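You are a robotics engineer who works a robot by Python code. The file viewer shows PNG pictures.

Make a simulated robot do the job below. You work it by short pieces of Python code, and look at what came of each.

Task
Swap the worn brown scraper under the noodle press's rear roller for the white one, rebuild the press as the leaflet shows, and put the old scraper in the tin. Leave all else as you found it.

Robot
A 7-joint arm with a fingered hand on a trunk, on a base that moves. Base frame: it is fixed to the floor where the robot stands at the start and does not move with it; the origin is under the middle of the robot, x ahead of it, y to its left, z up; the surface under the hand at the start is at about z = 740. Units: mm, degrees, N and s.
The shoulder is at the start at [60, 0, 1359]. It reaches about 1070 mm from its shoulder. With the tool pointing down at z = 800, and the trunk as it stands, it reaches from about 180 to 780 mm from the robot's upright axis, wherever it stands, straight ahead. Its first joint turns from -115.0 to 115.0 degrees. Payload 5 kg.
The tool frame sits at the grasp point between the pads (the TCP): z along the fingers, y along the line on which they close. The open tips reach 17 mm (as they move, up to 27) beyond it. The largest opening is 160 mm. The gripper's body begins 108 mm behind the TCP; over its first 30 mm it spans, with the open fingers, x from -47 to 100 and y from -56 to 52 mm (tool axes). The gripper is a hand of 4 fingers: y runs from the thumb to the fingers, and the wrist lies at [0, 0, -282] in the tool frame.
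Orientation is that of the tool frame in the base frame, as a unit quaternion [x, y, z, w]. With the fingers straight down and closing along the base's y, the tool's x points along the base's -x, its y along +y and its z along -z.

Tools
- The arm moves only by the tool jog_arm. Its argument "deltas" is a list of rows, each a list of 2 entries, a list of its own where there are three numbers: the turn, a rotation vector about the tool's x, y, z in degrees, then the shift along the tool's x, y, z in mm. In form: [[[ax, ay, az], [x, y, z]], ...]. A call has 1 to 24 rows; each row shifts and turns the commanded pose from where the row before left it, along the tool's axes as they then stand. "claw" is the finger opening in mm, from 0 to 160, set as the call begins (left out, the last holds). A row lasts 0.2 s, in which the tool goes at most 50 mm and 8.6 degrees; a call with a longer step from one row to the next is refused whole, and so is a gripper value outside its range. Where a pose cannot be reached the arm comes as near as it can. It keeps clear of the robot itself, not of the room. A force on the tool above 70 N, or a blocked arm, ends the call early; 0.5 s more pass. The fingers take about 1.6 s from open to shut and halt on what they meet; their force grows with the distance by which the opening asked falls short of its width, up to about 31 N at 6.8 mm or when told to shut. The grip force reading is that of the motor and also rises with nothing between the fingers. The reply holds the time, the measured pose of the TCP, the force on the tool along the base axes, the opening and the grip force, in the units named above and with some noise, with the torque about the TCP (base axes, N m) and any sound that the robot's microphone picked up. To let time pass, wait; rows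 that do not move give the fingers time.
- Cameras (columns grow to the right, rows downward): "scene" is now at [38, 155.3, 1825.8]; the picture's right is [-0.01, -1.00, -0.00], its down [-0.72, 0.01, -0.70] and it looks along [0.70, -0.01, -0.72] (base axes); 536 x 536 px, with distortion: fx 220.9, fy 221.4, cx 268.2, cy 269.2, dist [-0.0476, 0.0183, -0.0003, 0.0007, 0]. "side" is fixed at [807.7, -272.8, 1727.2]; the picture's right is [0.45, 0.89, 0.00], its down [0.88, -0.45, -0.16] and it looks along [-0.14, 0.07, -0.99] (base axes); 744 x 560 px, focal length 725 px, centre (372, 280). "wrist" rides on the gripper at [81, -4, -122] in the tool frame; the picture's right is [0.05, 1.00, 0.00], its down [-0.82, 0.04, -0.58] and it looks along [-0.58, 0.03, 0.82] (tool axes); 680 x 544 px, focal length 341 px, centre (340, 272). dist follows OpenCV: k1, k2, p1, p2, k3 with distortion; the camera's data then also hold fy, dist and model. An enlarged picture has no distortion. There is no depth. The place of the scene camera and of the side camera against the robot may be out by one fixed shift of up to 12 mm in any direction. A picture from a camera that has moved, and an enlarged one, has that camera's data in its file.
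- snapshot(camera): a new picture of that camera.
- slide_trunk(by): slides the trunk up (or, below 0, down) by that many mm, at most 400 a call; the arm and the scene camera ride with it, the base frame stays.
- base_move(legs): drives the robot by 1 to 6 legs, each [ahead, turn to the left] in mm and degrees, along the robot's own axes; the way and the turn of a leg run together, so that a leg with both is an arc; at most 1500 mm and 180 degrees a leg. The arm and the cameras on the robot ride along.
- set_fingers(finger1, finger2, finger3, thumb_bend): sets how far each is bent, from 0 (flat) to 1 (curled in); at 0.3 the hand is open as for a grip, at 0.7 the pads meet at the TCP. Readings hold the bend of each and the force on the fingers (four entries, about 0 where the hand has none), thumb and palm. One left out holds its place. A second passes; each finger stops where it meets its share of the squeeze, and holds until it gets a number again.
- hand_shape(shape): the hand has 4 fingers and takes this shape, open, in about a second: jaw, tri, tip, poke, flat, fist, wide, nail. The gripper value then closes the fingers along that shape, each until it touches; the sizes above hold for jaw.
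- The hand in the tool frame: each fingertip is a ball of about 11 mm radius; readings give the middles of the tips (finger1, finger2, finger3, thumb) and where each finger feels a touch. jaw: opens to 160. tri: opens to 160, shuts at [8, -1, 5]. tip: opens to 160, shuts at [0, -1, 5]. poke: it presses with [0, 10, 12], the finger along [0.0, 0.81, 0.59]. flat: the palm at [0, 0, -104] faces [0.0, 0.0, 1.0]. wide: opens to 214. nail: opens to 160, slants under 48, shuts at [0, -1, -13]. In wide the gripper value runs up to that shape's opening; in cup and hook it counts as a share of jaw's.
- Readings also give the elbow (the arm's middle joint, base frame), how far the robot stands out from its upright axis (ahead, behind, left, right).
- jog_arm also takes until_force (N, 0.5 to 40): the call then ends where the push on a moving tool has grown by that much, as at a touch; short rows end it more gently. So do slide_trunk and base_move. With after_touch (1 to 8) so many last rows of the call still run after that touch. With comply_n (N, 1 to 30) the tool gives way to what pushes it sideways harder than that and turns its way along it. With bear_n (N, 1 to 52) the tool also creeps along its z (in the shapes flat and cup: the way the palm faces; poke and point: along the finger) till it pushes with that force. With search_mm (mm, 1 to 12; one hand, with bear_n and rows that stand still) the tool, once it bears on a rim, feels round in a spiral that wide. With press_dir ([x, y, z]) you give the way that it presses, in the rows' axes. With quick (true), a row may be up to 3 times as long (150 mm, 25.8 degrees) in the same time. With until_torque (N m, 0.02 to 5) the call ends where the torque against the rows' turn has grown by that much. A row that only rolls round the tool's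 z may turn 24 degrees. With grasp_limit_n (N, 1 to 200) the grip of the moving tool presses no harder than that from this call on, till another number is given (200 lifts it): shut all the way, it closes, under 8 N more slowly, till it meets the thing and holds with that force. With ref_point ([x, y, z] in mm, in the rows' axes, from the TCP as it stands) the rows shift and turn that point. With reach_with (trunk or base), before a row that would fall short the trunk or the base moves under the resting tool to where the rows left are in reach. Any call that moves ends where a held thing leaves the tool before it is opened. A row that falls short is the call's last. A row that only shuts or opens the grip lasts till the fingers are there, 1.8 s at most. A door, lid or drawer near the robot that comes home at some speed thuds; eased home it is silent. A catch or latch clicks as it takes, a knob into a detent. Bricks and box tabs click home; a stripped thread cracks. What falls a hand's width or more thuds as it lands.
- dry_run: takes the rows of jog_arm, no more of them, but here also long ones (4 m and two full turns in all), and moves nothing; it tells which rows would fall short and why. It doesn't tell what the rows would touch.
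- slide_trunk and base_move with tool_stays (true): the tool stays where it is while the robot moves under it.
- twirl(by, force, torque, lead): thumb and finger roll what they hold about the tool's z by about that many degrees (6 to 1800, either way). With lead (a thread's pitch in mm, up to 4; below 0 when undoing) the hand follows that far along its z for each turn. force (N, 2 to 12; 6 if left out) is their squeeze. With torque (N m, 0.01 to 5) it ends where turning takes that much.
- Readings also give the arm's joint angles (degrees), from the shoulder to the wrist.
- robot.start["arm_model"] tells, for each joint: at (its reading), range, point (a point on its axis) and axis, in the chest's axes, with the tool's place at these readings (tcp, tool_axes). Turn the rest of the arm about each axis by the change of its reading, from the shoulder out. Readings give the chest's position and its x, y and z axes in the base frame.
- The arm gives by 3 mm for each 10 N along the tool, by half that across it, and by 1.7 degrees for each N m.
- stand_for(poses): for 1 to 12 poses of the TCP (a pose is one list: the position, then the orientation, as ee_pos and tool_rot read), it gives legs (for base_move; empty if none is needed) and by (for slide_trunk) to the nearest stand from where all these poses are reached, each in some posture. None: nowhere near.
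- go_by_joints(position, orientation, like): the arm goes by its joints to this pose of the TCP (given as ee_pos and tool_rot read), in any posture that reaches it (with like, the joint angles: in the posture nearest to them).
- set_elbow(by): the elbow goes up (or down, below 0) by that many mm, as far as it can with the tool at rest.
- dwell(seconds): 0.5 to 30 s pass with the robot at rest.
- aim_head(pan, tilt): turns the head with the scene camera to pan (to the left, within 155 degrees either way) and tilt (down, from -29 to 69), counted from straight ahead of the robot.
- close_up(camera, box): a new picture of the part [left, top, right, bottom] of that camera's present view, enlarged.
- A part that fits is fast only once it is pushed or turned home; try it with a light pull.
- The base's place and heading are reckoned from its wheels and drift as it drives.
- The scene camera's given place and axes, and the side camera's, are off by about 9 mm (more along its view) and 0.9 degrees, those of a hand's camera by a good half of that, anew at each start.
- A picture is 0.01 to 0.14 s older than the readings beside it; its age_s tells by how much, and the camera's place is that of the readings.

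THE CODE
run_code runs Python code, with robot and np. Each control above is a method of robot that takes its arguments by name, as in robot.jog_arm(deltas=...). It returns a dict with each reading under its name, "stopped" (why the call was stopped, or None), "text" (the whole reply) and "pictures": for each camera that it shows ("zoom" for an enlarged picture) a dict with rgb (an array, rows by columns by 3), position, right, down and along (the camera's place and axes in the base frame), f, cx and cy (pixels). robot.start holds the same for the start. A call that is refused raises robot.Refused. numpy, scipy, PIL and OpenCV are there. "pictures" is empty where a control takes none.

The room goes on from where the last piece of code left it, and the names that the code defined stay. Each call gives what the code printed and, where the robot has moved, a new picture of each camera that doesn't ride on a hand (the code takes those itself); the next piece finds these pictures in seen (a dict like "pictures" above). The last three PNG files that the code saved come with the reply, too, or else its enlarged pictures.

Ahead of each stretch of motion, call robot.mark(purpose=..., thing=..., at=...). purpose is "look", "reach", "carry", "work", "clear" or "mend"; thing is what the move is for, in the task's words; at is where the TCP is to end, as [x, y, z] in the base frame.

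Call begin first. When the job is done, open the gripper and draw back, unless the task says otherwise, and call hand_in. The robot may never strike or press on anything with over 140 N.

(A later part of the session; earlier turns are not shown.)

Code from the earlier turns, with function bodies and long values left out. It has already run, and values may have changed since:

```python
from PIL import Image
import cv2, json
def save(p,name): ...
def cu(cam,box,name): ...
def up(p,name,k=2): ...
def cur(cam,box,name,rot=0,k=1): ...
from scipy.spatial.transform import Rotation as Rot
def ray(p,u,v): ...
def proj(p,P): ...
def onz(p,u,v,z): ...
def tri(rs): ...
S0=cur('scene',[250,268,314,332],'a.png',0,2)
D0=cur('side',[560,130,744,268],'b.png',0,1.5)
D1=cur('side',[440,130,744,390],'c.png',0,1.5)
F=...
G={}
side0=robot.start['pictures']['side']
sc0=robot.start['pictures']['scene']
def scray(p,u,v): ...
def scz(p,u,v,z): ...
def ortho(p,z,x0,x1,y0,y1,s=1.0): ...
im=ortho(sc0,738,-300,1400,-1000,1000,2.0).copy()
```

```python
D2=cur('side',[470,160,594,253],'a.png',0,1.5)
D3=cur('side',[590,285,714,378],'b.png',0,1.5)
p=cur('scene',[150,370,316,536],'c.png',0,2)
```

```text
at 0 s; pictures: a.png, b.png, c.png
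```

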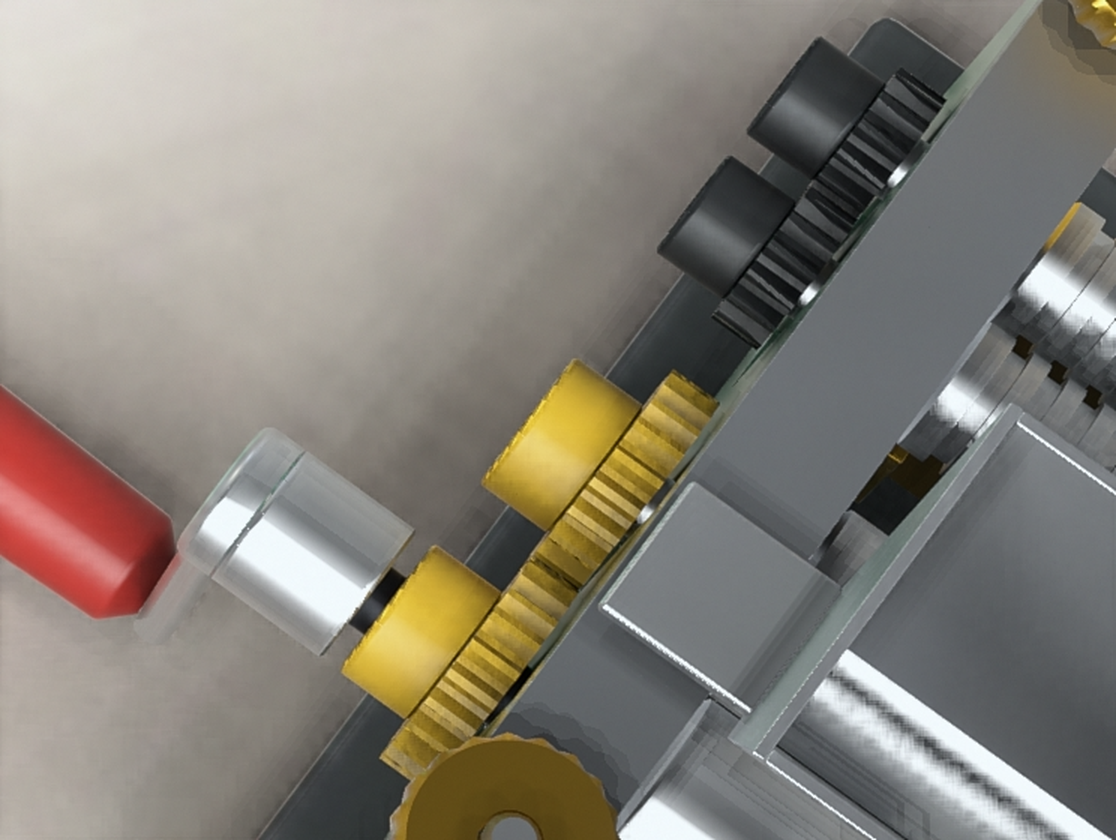

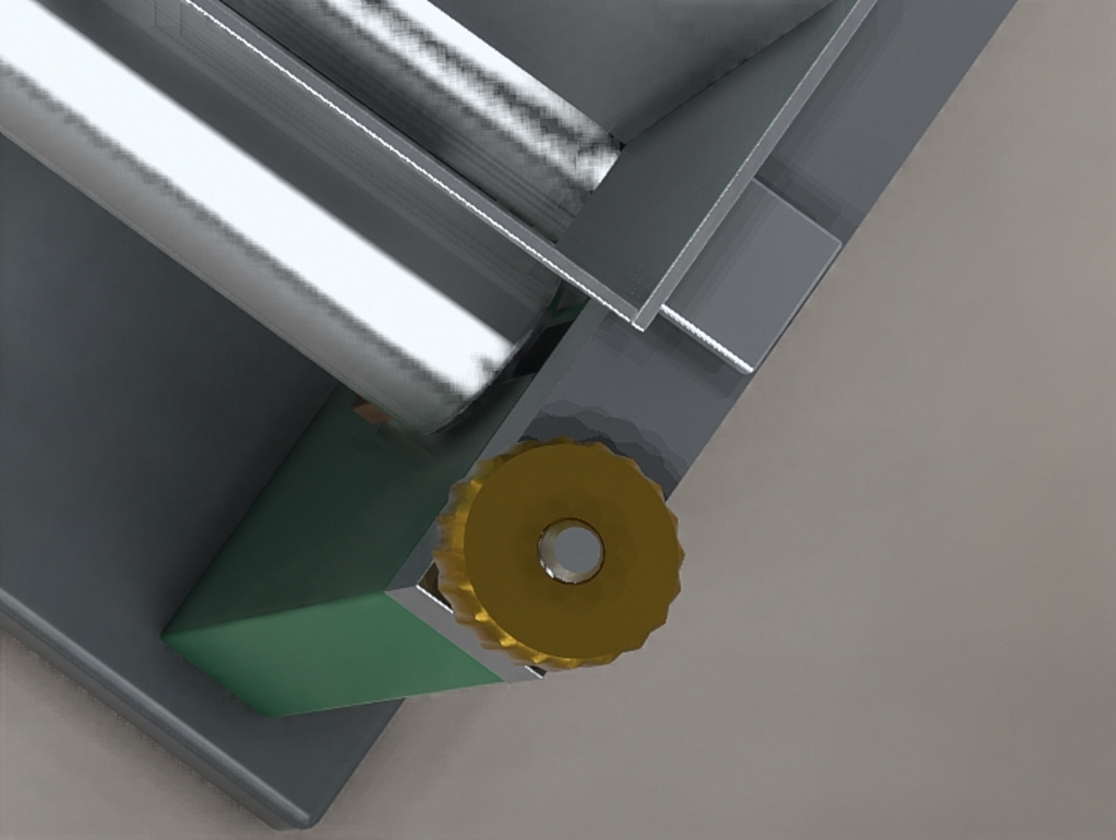

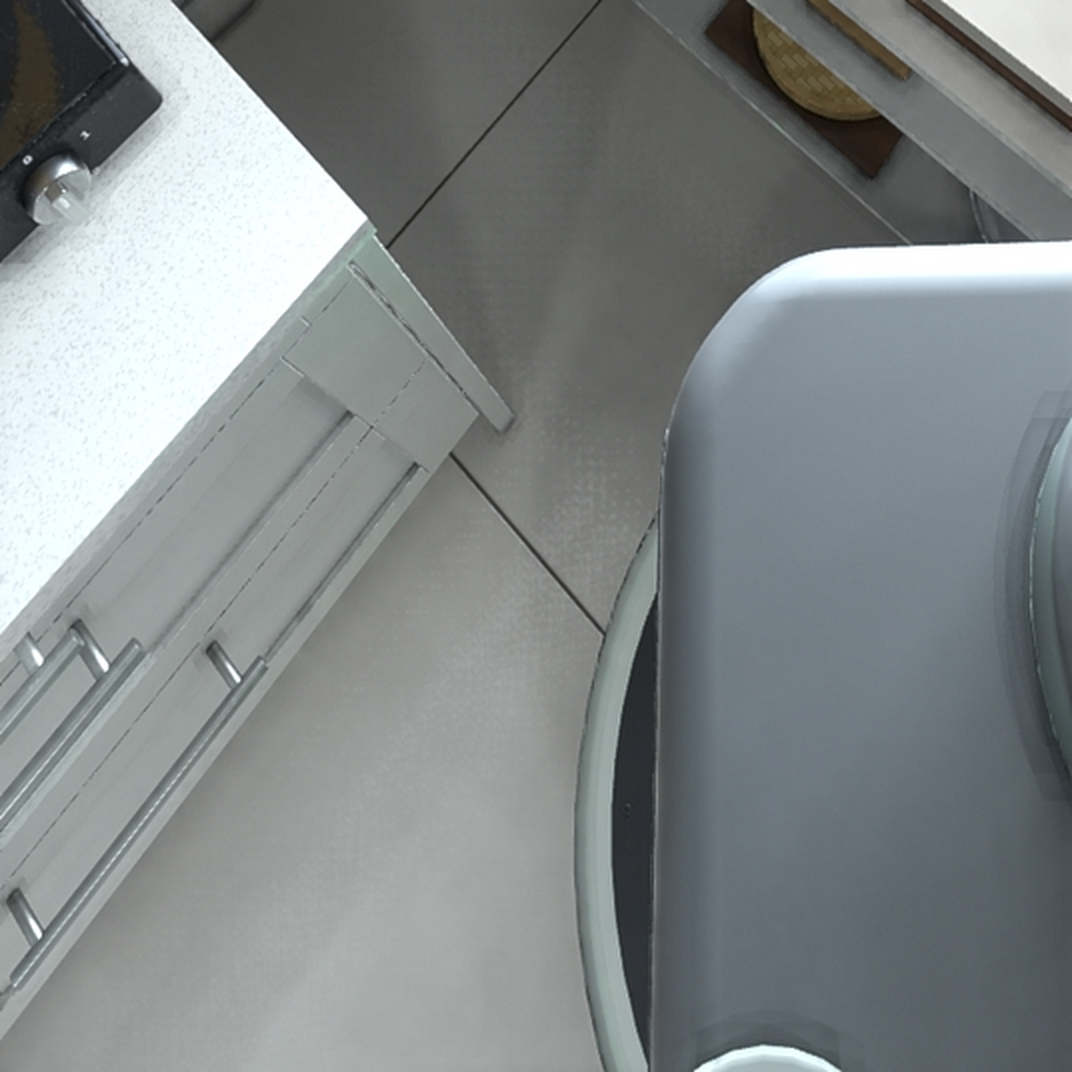

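```python
p=cur('wrist',[400,130,540,300],'a.png',180,2)
p=cur('scene',[312,322,342,352],'b.png',0,2)
p=cur('scene',[338,338,368,368],'c.png',0,2)
```

```text
at 0 s; pictures: a.png, b.png, c.png
```

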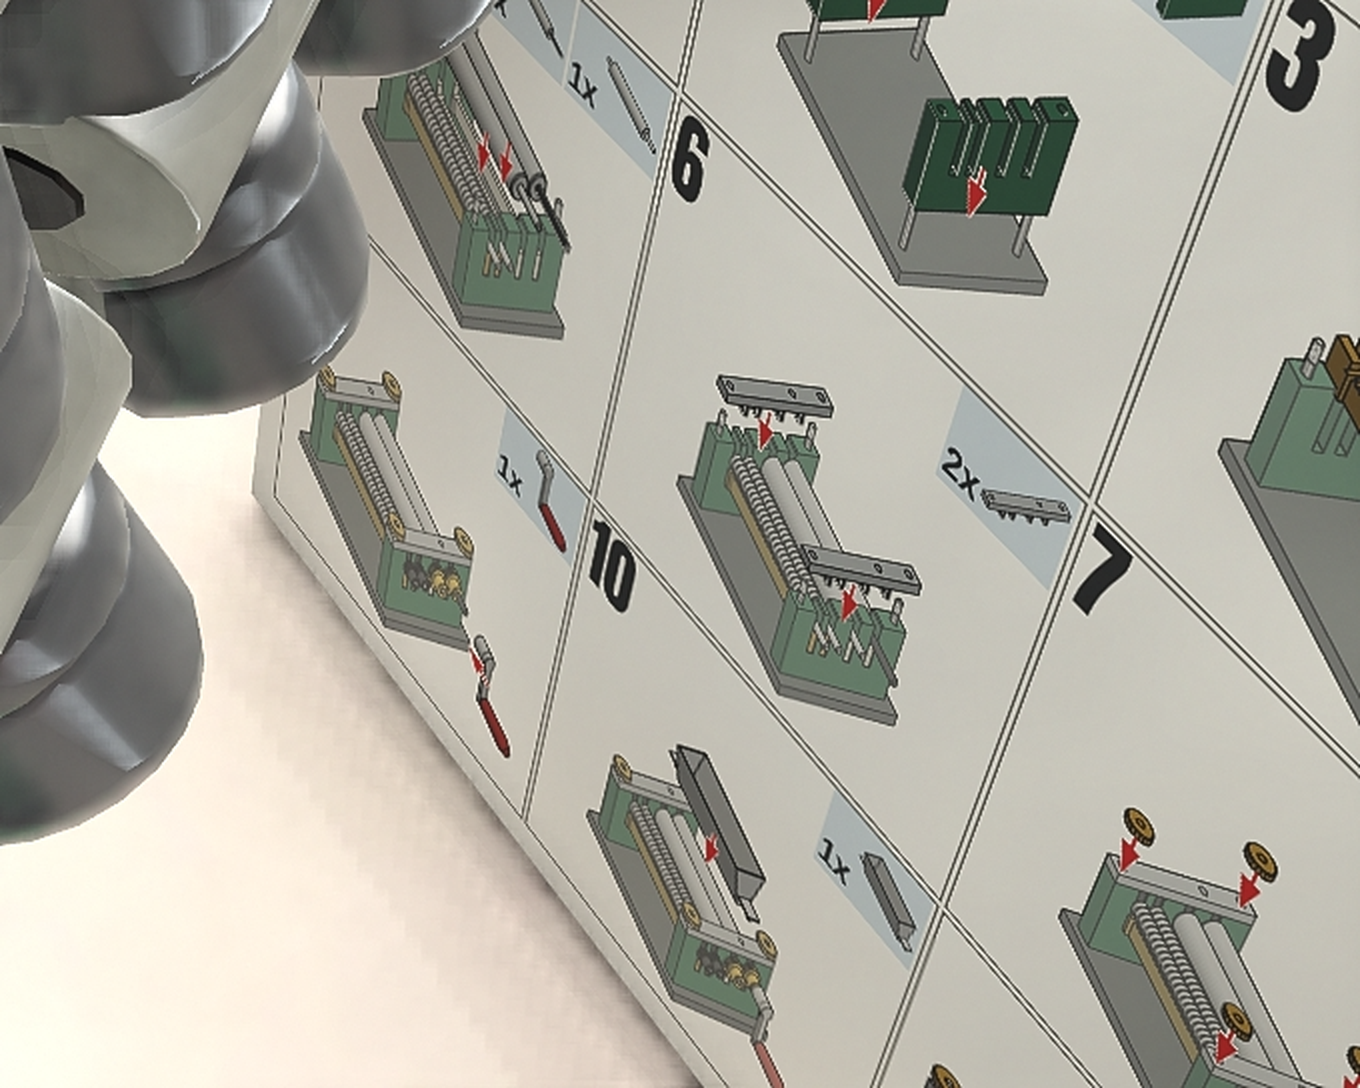

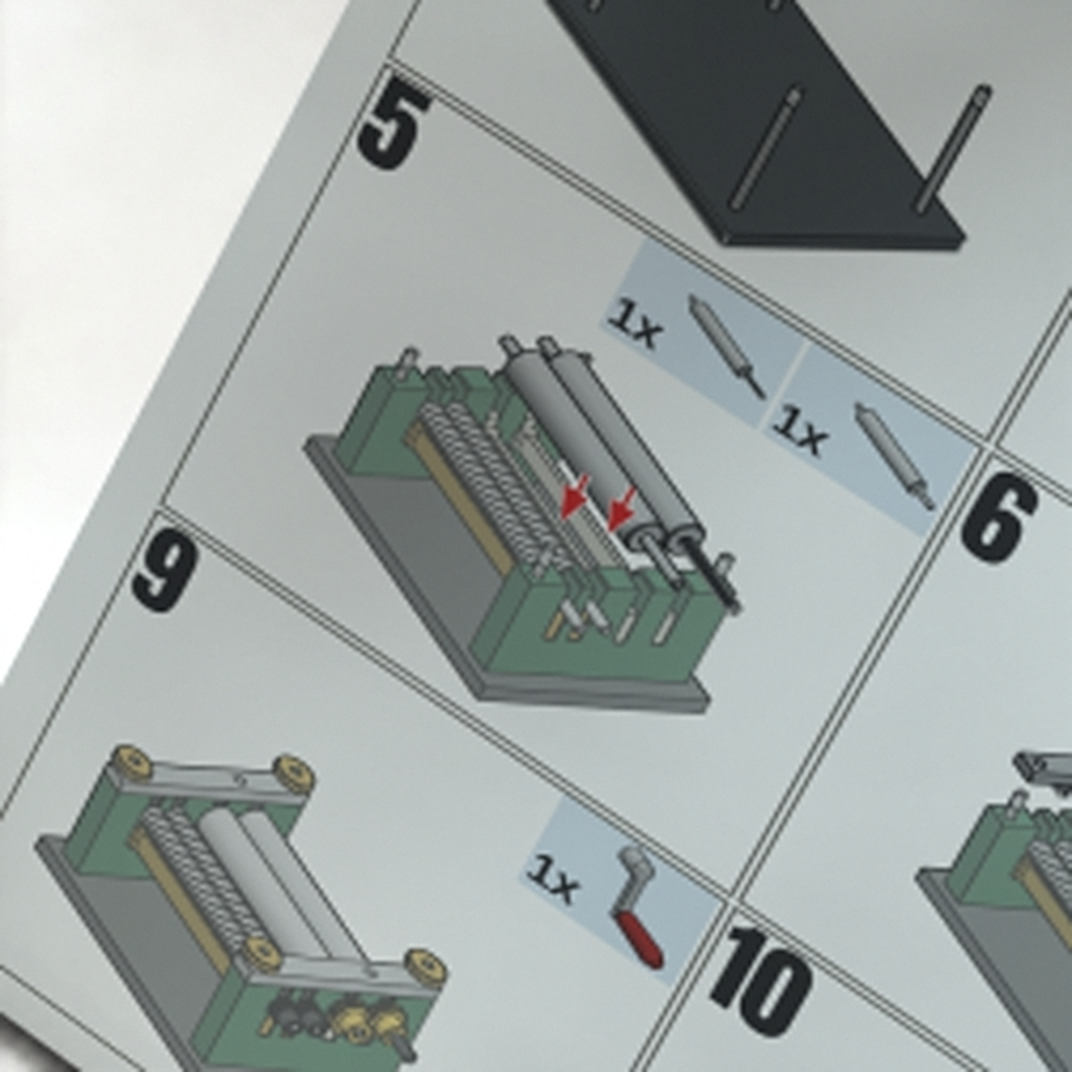

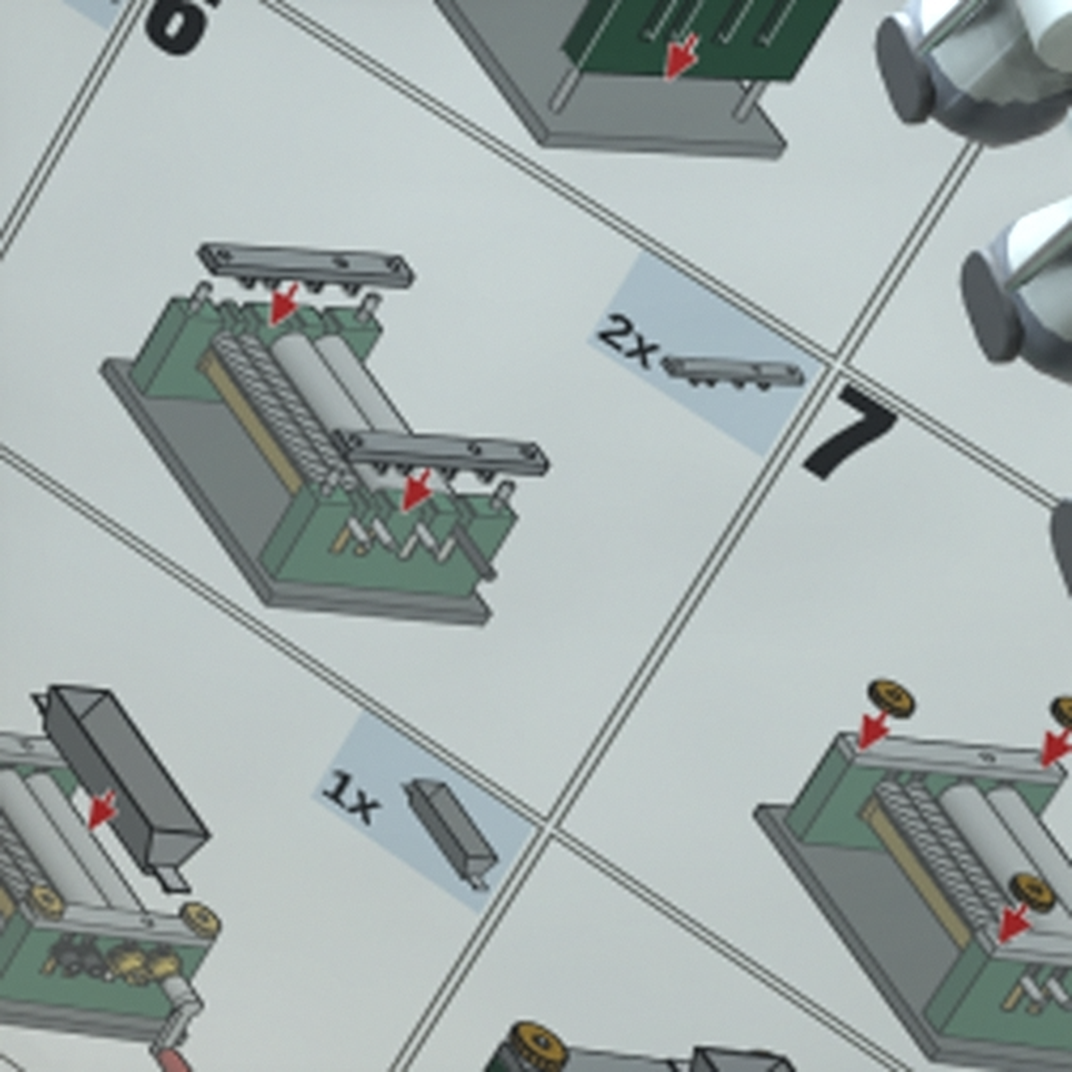

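```python
from scipy.optimize import least_squares
pz=cur('scene',[150,370,316,536],'c.png',0,2)
print('stove floor corner',onz(pz,512/2,420/2,0),onz(pz,500/2,432/2,0))
for z in (750,800,850,900): print(z,onz(pz,370/2,222/2,z))
print('shelf edge floor-ish',[onz(pz,635/2,0,z) for z in (0,100,200)],[onz(pz,910/2,243/2,z) for z in (0,100,200)])
pts=[(657,515),(605,635),(582,730),(574,820),(580,940),(600,1065)]
spts=[(451,5),(450,25),(446,50),(440,70)]
for z in (0,100,200,300,400):
    print(z,[round(np.hypot(*onz(pz,u/2,v/2,z)[:2])) for u,v in pts],[round(np.hypot(*onz(side0,u,v,z)[:2])) for u,v in spts])
AM=robot.start['arm_model']
def fk(q):
    T=np.eye(4);pts=[]
    for i in range(7):
        a=np.array(AM['axis'][i]);a=a/np.linalg.norm(a);p=np.array(AM['point'][i])
        pts.append(T[:3,:3]@p+T[:3,3])
        R=Rot.from_rotvec(a*np.radians(q[i]-AM['at'][i])).as_matrix()
        M=np.eye(4);M[:3,:3]=R;M[:3,3]=p-R@p;T=T@M
    return T[:3,:3]@np.array(AM['tcp'])+T[:3,3], T[:3,:3]@np.array(AM['tool_axes']).T, pts
print(fk([0,0,0,0,0,0,0]))
print(fk([0,90,0,2,0,0,0]))
p=cur('side',[220,0,480,120],'a.png',0,1.3)
import os; os.remove('c.png')
```

```text
stove floor corner [256.17 419.44  -0.  ] [246.14 430.99   0.  ]
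750 [275.87 420.39 750.  ]
800 [264.82 408.07 800.  ]
850 [253.76 395.75 850.  ]
900 [242.71 383.43 900.  ]
shelf edge floor-ish [array([686.19, 311.23,   0.  ]), array([650.68, 302.69, 100.  ]), array([615.18, 294.15, 200.  ])] [array([413.38, -18.77,   0.  ]), array([392.82,  -9.23, 100.  ]), array([372.26,   0.3 , 200.  ])]
0 [316, 321, 327, 331, 336, 346] [361, 337, 312, 294]
100 [307, 312, 317, 321, 325, 333] [329, 313, 299, 292]
200 [298, 303, 308, 311, 314, 320] [304, 298, 296, 297]
300 [289, 294, 299, 301, 303, 308] [290, 293, 301, 310]
400 [280, 285, 290, 292, 292, 296] [287, 298, 315, 330]
(array([  60.16,    0.24, 1061.73]), array([[-0., -1.,  0.],
       [ 1., -0.,  0.],
       [-0.,  0.,  1.]]), [array([ 60. ,   0.1, -99.9]), array([60.01,  0.11,  0.1 ]), array([ 60.06,   0.06, 116.12]), array([ 99.62,   0.05, 386.93]), array([ 60.03,   0.1 , 512.73]), array([ 60.06,   0.2 , 780.03]), array([ 60.05,   0.22, 850.03])])
(array([1122.6 ,    0.24,  -23.62]), array([[-0.  ,  0.04,  1.  ],
       [ 1.  ,  0.  ,  0.  ],
       [-0.  ,  1.  , -0.04]]), [array([ 60. ,   0.1, -99.9]), array([60.01,  0.11,  0.1 ]), array([176.03,   0.06,   0.05]), array([446.84,   0.04, -39.51]), array([573.95,   0.1 ,  -4.34]), array([841.08,   0.2 , -13.69]), array([911.03,   0.22, -16.12])])
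at 0 s; pictures: a.png
```

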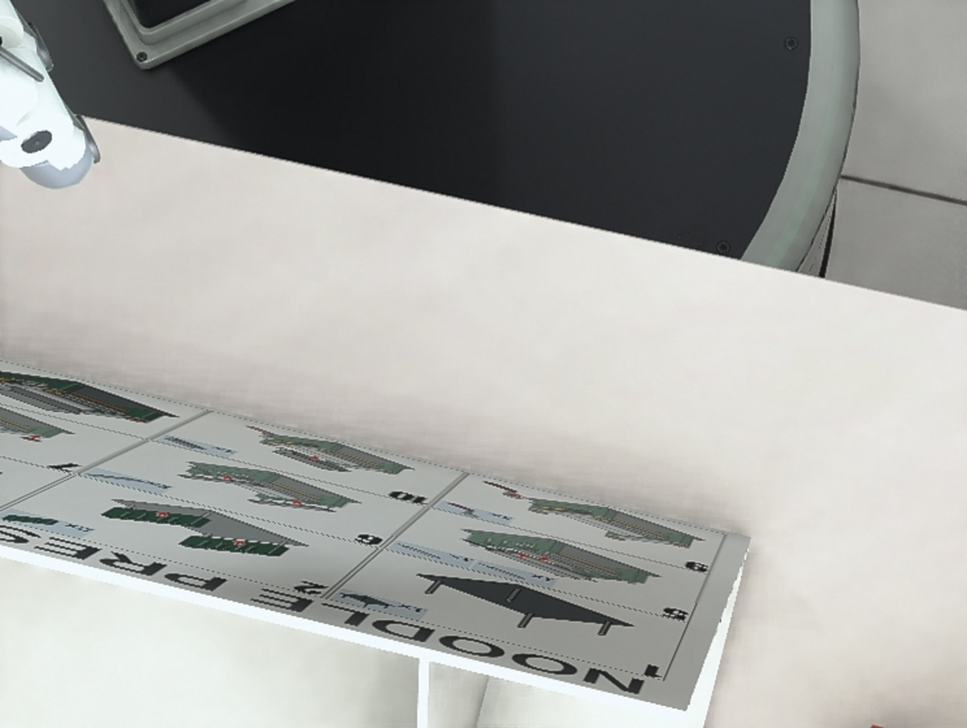

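```python
print(scz(sc0,501,487,765),scz(sc0,535,513,765),scz(sc0,478,498,750),scz(sc0,530,533,750))
C0=np.mean([G[k] for k in ('FR','FL','RR','RL')],0)
ang=np.radians(26.0)
U=np.array([np.cos(ang),np.sin(ang),0]);V=np.array([-np.sin(ang),np.cos(ang),0]);Z=np.array([0,0,1.])
def uvz(P): d=np.array(P)-C0; return np.array([d@U,d@V,P[2]])
for k in G: print(k,uvz(G[k]))
def Rdown(yaw):  # tool z down, tool y at heading yaw+90
    a=np.radians(yaw); x=-np.array([np.cos(a),np.sin(a),0]); y=np.array([-np.sin(a),np.cos(a),0])
    return np.stack([x,y,np.cross(x,y)],1)
def quat(R): return Rot.from_matrix(R).as_quat().tolist()
Rt=Rot.from_rotvec(U*np.radians(40)).as_matrix()@Rdown(26)
print(Rt[:,2])
poses=[list(G['RL'])+quat(Rdown(26)),list(G['FL'])+quat(Rdown(26)),list(C0-30*U-46*V+np.array([0,0,-50]))+quat(Rt)]
poses=[[float(x) for x in p] for p in poses]
try: print(robot.stand_for(poses=poses)['text'])
except Exception as e: print(e)
```

```text
[  13.29 -646.82  765.  ] [ -36.38 -703.64  765.  ] [ -14.07 -560.68  750.  ] [ -75.87 -661.84  750.  ]
FR [-91.76  78.86 872.82]
FL [ 92.1   79.37 869.78]
RR [-92.1  -79.12 871.7 ]
RL [ 91.76 -79.11 869.06]
hFL [ 73.58  -1.55 900.66]
hFR [-74.23  -2.91 901.67]
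hRR [-75.9  -59.4  902.38]
hRL [ 74.65 -58.19 898.47]
bRR [-115.86  -99.93  745.38]
bFR [-114.86  101.14  744.19]
tabR_f [-100.88  -19.43  858.7 ]
tabR_r [-100.66  -40.64  857.86]
handle [-212.99  -47.29  764.11]
sideRRbot [-101.86  -91.93  752.56]
[-0.28  0.58 -0.77]
legs: None
by: None
at 0 s; pictures: scene, side
```

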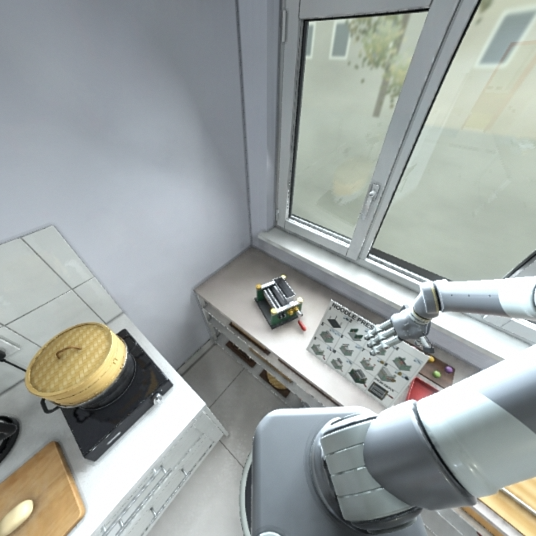

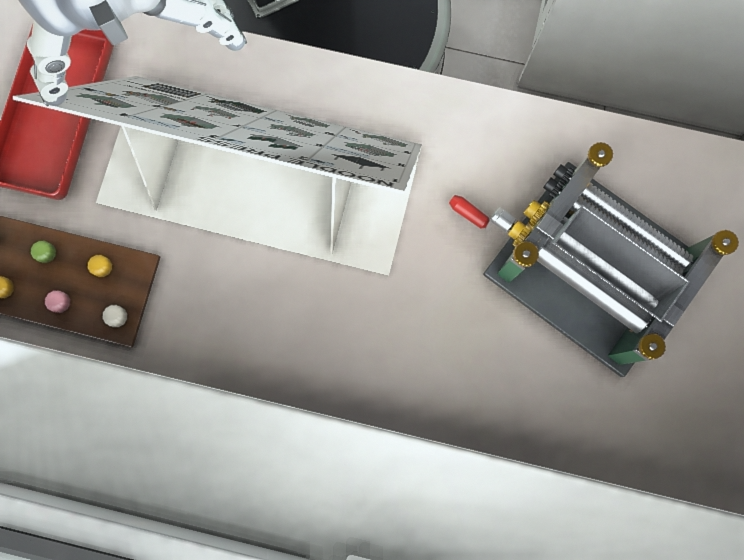

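```python
robot.mark(purpose='look',thing='white scraper',at=[401,-325,1050])
r=robot.aim_head(pan=-45,tilt=50)
print(r['text'][:200])
s=r['pictures'].get('scene') or robot.snapshot(camera='scene')['pictures']['scene']
def scproj(p,P):
    d=np.array(P,float)-p['position'];zc=d@p['along'];x=d@p['right']/zc;y=d@p['down']/zc
    k=p['dist'];r2=x*x+y*y;q=1+k[0]*r2+k[1]*r2*r2
    return np.array([p['cx']+p['f']*x*q,p['cy']+p['fy']*y*q])
c=scproj(s,[-53,-724,760]);print(c)
W0=cur('scene',[int(c[0]-40),int(c[1]-40),int(c[0]+40),int(c[1]+40)],'a.png',0,2)
```

```text
time: 1.5
ee_pos: [401.2, -325.0, 1049.5]
tool_rot: [0.0, 1.0, -0.001, 0.0]
contact_force: [-0.7, 0.2, -0.3]
wrist_torque: [0.04, -0.04, 0.0]
finger_gap: 160.0
finger_force: 0.0
shape: jaw
bend: [0.3,
[384.75 320.08]
at 2 s; pictures: scene, side, a.png
```

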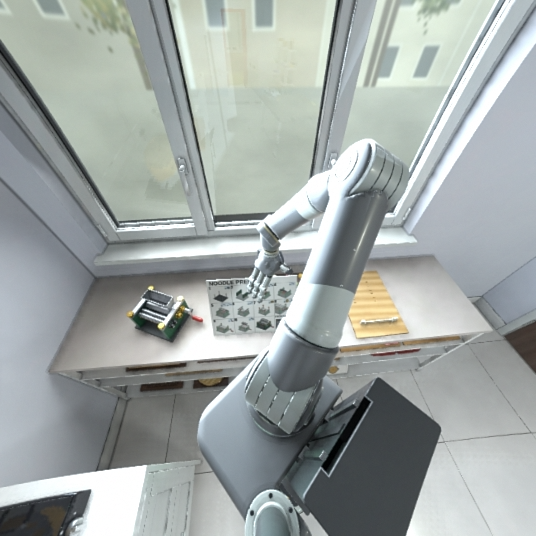

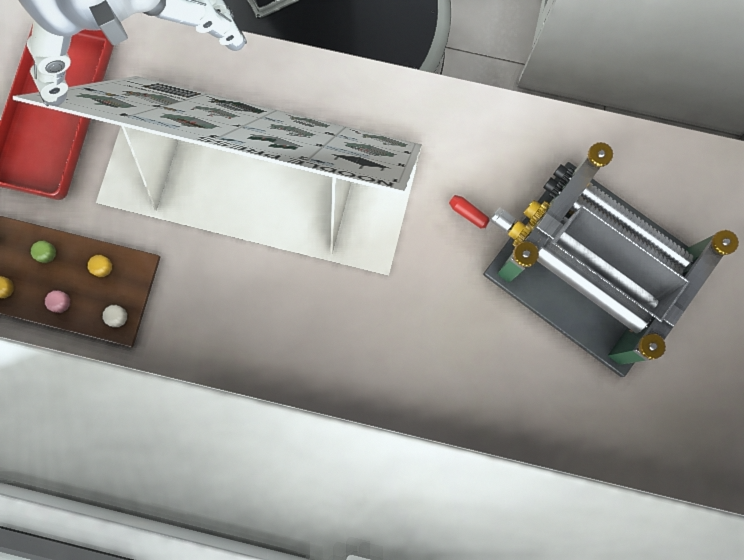

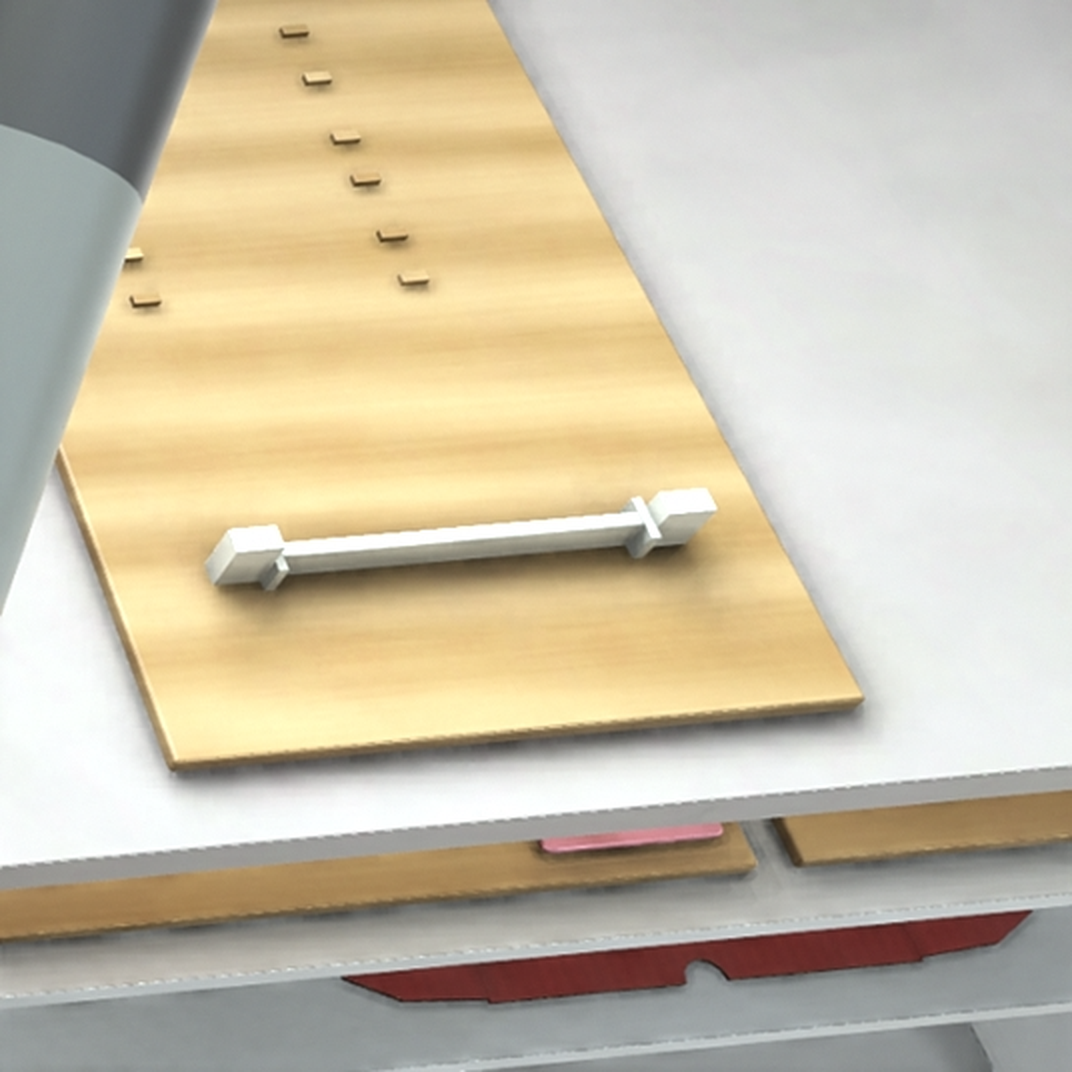

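```python
T_=np.array([np.cos(np.radians(50)),np.sin(np.radians(50)),0]);N_=np.array([np.cos(np.radians(-40)),np.sin(np.radians(-40)),0])
def tn(P): return np.array([P@T_,P@N_,P[2]])
for z in (770,780):
    a=onz(W0,230/2,534/2,z);b=onz(W0,712/2,496/2,z);print(z,a,b,(a+b)/2,np.linalg.norm(a-b),np.degrees(np.arctan2(*(a-b)[1::-1])))
print('bottom',onz(W0,213/2,585/2,748),onz(W0,692/2,543/2,748))
print('edge',tn(onz(W0,0,866/2,738)),tn(onz(W0,535,765/2,738)))
LAST={'r':r}
def pose(r=None):
    r=r or LAST['r']
    return np.array(r['ee_pos'],float),Rot.from_quat(r['tool_rot']).as_matrix()
def brief(r):
    LAST['r']=r
    P,R=pose(r)
    print('t',r['time'],'pos',P,'F',r['contact_force'],'M',r['wrist_torque'],'gap',r['finger_gap'],'grip',r['finger_force'],'stop',r['stopped'])
    ex=[k for k in r if k not in robot.start]
    for k in ex: print('   ',k,r[k])
    return r
def rows_from(P0,R0,poses):
    rows=[]
    for P,R in poses:
        rv=Rot.from_matrix(R0.T@R).as_rotvec(degrees=True); sh=R0.T@(P-P0)
        rows.append([[float(x) for x in rv],[float(x) for x in sh]]);P0,R0=P,R
    return rows
def path(P0,R0,wps,v=45,w=8.0,blend=40,ease=True):
    """wps: list of (P,R); rounded corners, eased ends; returns poses per row"""
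    Ps=[np.array(P0,float)]+[np.array(p,float) for p,_ in wps];Rs=[R0]+[R for _,R in wps]
    dP=[];dR=[];cost=[]
    for i in range(len(wps)):
        rv=Rot.from_matrix(Rs[i].T@Rs[i+1]).as_rotvec()
        c=max(np.linalg.norm(Ps[i+1]-Ps[i])/v,np.degrees(np.linalg.norm(rv))/w,1e-6);cost.append(c);dR.append(rv)
    cum=np.r_[0,np.cumsum(cost)];L=cum[-1]
    def raw(s):
        s=min(max(s,0),L);i=min(np.searchsorted(cum,s,side='right')-1,len(wps)-1);f=(s-cum[i])/cost[i]
        return Ps[i]+(Ps[i+1]-Ps[i])*f,Rs[i]@Rot.from_rotvec(dR[i]*f).as_matrix()
    def sm(s):
        h=min(blend/v,s,L-s)
        P,R=raw(s)
        if h>1e-6 and len(wps)>1: P=np.mean([raw(s+h*k)[0] for k in np.linspace(-1,1,9)],0)
        return P,R
    if ease and L>1.0:
        n=int(np.ceil(L+1.0));wts=np.ones(n);wts[0]=wts[-1]=0.5
    else:
        n=max(1,int(np.ceil(L)));wts=np.ones(n)
    ss=np.cumsum(wts)/wts.sum()*L
    return [sm(s) for s in ss]
def plan(wps,start=None,**k):
    P0,R0=start or pose()
    return rows_from(P0,R0,path(P0,R0,wps,**k))
rows=plan([((230,-500,1085),Rdown(-60)),((-40,-700,1050),Rdown(-130))])
print(len(rows)); d=robot.dry_run(deltas=rows); print(d['text'])
```

```text
770 [  35.49 -626.6   770.  ] [ -94.12 -780.12  770.  ] [ -29.32 -703.36  770.  ] 200.91639758990172 49.83005063514523
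780 [  35.2  -619.75  780.  ] [ -93.17 -771.82  780.  ] [ -28.98 -695.79  780.  ] 199.00053607002084 49.83005063514521
bottom [  29.38 -616.48  748.  ] [ -99.69 -771.9   748.  ]
edge [-335.88  317.5   738.  ] [-766.05  320.16  738.  ]
18
every row is in reach
fingertips at the last pose, as now bent (base frame): [[49.0, -734.0, 1042.0], [30.0, -757.0, 1042.0], [10.0, -780.0, 1042.0], [-110.0, -640.0, 1046.0]]
at 2 s; pictures: scene, side
```

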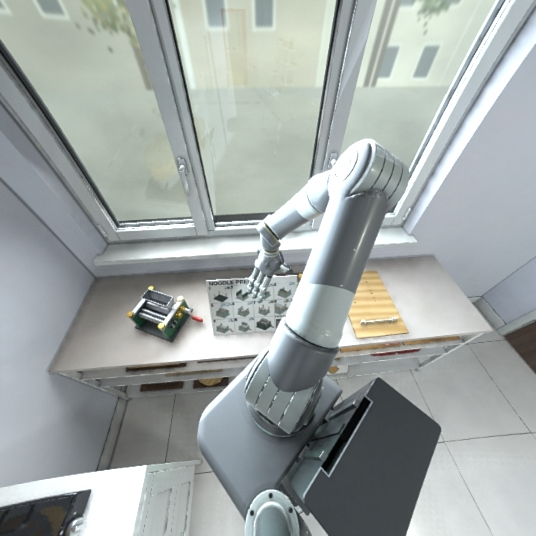

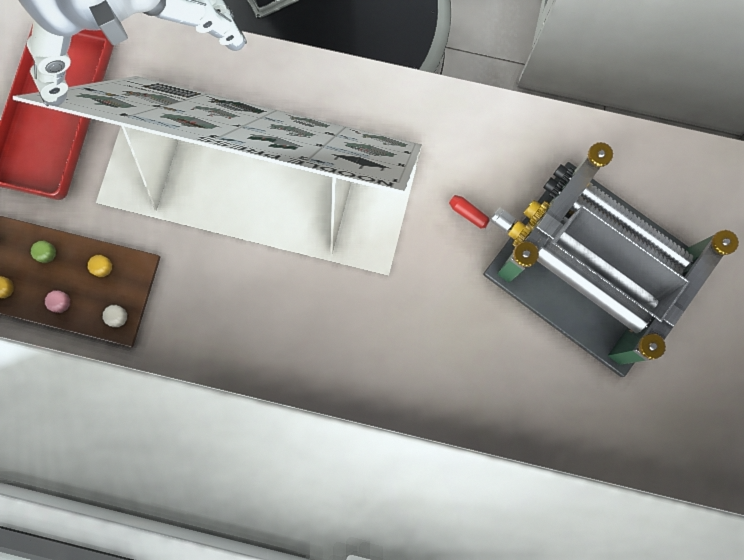

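```python
print(r['stands out'],r['head pan, tilt'])
p=cur('scene',[170,330,450,536],'a.png',0,1.8)
print({k:v for k,v in s.items() if k!='rgb'})
p=cur('side',[380,0,520,105],'b.png',0,1.0)
```

```text
[458.0, 302.0, 345.0, 433.0] [-45.0, 50.1]
{'position': array([   5.7,   90.8, 1818.7]), 'right': array([-0.71, -0.71, -0.  ]), 'down': array([-0.54,  0.54, -0.64]), 'along': array([ 0.45, -0.45, -0.77]), 'f': 220.9, 'cx': 268.2, 'cy': 269.2, 'fy': 221.4, 'dist': array([-0.05,  0.02, -0.  ,  0.  ,  0.  ]), 'model': 'radial', 'age_s': 0.036}
at 2 s; pictures: a.png, b.png
```

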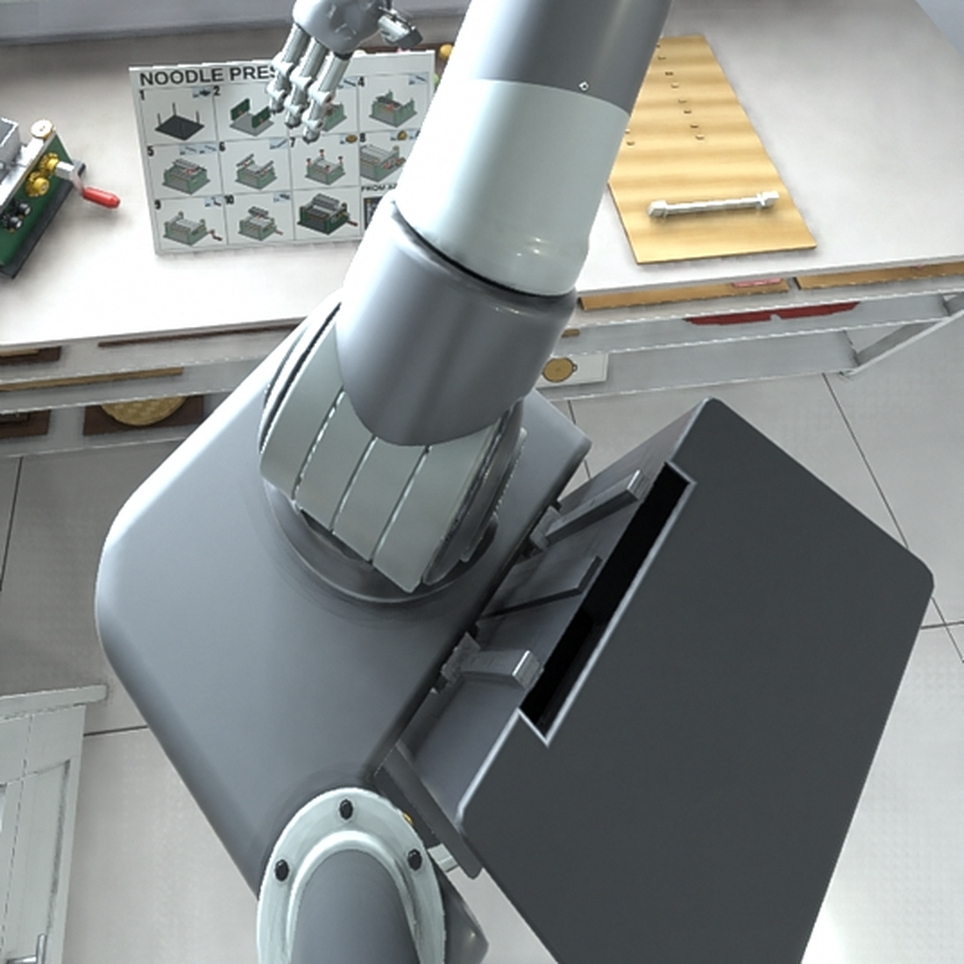

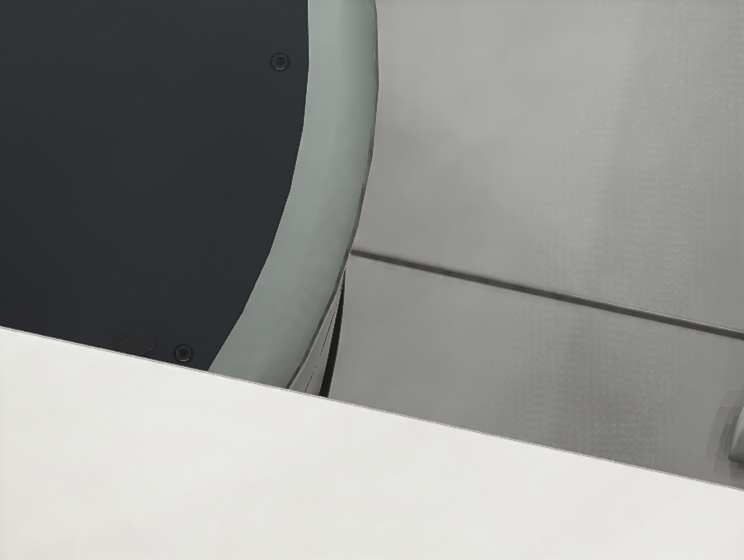

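```python
sp=[(377,0),(379,80),(370,170),(352,250),(325,320),(288,388)]
sk=[(346,275),(343,335),(335,397)]
def pol(P): return (round(float(np.degrees(np.arctan2(P[1],P[0])))),round(float(np.hypot(P[0],P[1]))))
for z in (0,100,200,250,300):
    print(z,'side',[pol(onz(p,u,v,z)) for u,v in sp],'skirt',[pol(onz(p,u,v,z)) for u,v in sk]);print('   scene',[pol(onz(pz,u/2,v/2,z)) for u,v in pts])
q=cur('side',[130,0,330,80],'a.png',0,1.3)
q2=cur('wrist',[480,0,680,160],'b.png',0,1.3)
```

```text
0 side [(91, 368), (85, 350), (78, 331), (71, 313), (64, 297), (57, 280)] skirt [(69, 309), (63, 305), (57, 303)]
   scene [(56, 316), (74, 321), (86, 327), (97, 331), (109, 336), (121, 346)]
100 side [(83, 333), (76, 322), (69, 310), (61, 300), (55, 290), (48, 280)] skirt [(59, 297), (54, 299), (48, 301)]
   scene [(57, 307), (74, 312), (86, 317), (96, 321), (108, 325), (120, 333)]
200 side [(73, 306), (67, 302), (59, 298), (51, 295), (45, 291), (38, 288)] skirt [(49, 295), (44, 301), (39, 307)]
   scene [(57, 298), (74, 303), (86, 308), (95, 311), (107, 314), (119, 320)]
250 side [(68, 296), (61, 296), (53, 295), (46, 296), (40, 295), (33, 295)] skirt [(44, 297), (39, 305), (35, 313)]
   scene [(57, 293), (74, 299), (86, 304), (95, 306), (107, 309), (119, 314)]
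300 side [(62, 289), (56, 292), (48, 296), (41, 299), (35, 301), (29, 303)] skirt [(39, 301), (35, 311), (30, 321)]
   scene [(58, 289), (75, 294), (85, 299), (95, 301), (106, 303), (118, 308)]
at 2 s; pictures: a.png, b.png
```

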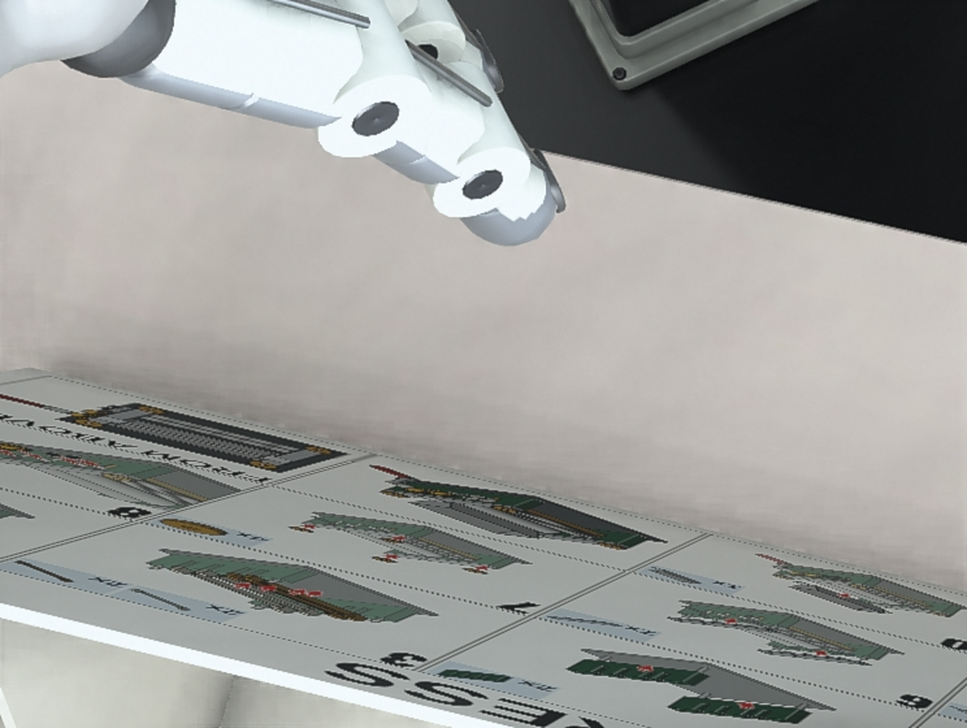

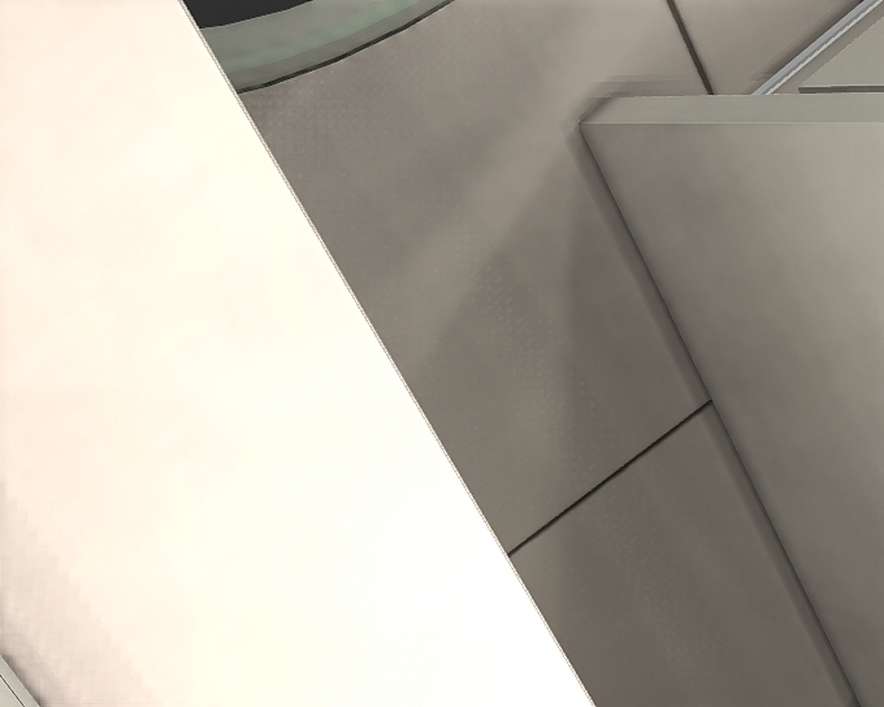

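```python
c1=onz(q2,581/1.3,122/1.3,0);print('stove corner (wrist cam)',c1,tn(c1))
dist=np.linalg.norm(c1[:2]-150*T_[:2]);print('clearance after drive',dist-300)
assert dist>325
robot.mark(purpose='reach',thing='hopper of the noodle press',at=[602,213,1050])
r=brief(robot.base_move(legs=[[0,50],[150,0]]))
print(r['robot x, y, heading'],r['joint angles'],r['stands out'])
```

```text
stove corner (wrist cam) [273.38 427.28   0.  ] [503.04 -65.23   0.  ]
clearance after drive 59.016685313521066
t 7.5 pos [ 510.4  -75.9 1049.8] F [0.0, -0.6, -0.5] M [-0.01, -0.02, -0.01] gap 160.0 grip 0.1 stop stopped in leg 1: the robot was blocked (the scanner: something stands in the base's way); the commanded pose is now the measured one
    stops so far 1
    stopped in leg 1 the robot was blocked (the scanner: something stands in the base's way); the commanded pose is now the measured one
[0.3, -1.4, 30.5] [79.2, 43.0, 42.6, 117.5, -59.5, 44.8, -106.1] [458.0, 302.0, 345.0, 433.0]
at 8 s; pictures: scene, side
```

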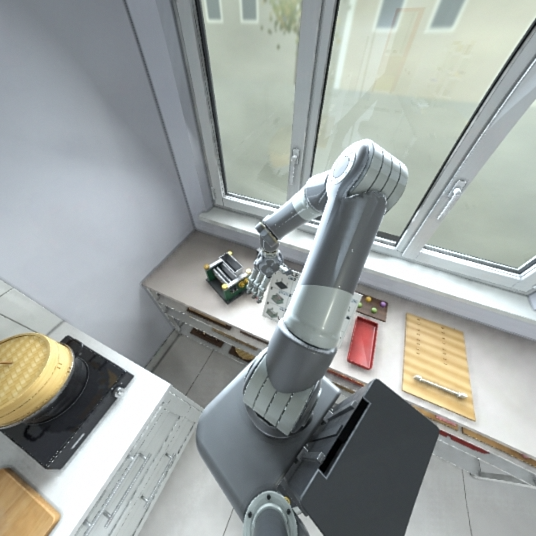

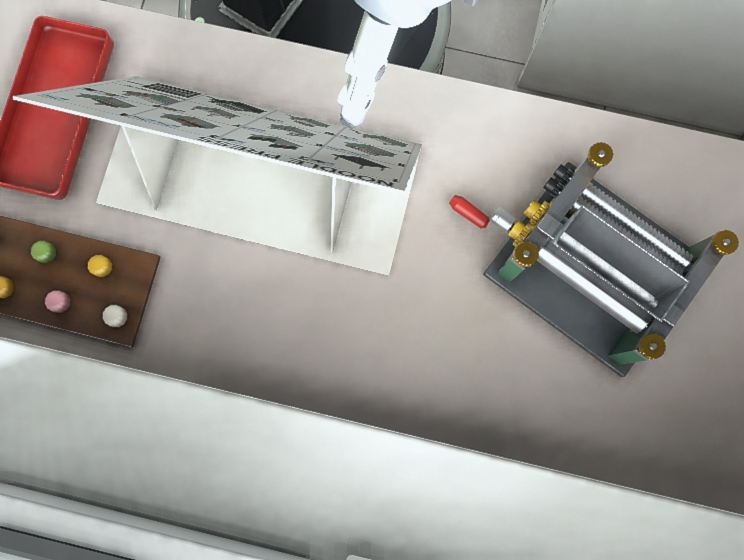

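```python
print(r['text'][-400:])
q=cur('side',[160,0,480,120],'a.png',0,1.4)
w=robot.snapshot(camera='wrist')['pictures']['wrist'];save(w,'b.png')
q=cur('scene',[130,290,290,450],'c.png',0,1.6)
```

```text
): [-968.0, 22.0]
robot x, y, heading: [0.3, -1.4, 30.5]
stands out: [458.0, 302.0, 345.0, 433.0]
chest position: [0.9, -0.4, 1359.5]
chest axes: [[0.8613, 0.5081, 0.0], [-0.5081, 0.8613, 0.0001], [0.0001, -0.0001, 1.0]]
head pan, tilt: [-45.0, 50.1]
stops so far: 1
stopped in leg 1: the robot was blocked (the scanner: something stands in the base's way); the commanded pose is now the measured one
at 8 s; pictures: a.png, b.png, c.png
```

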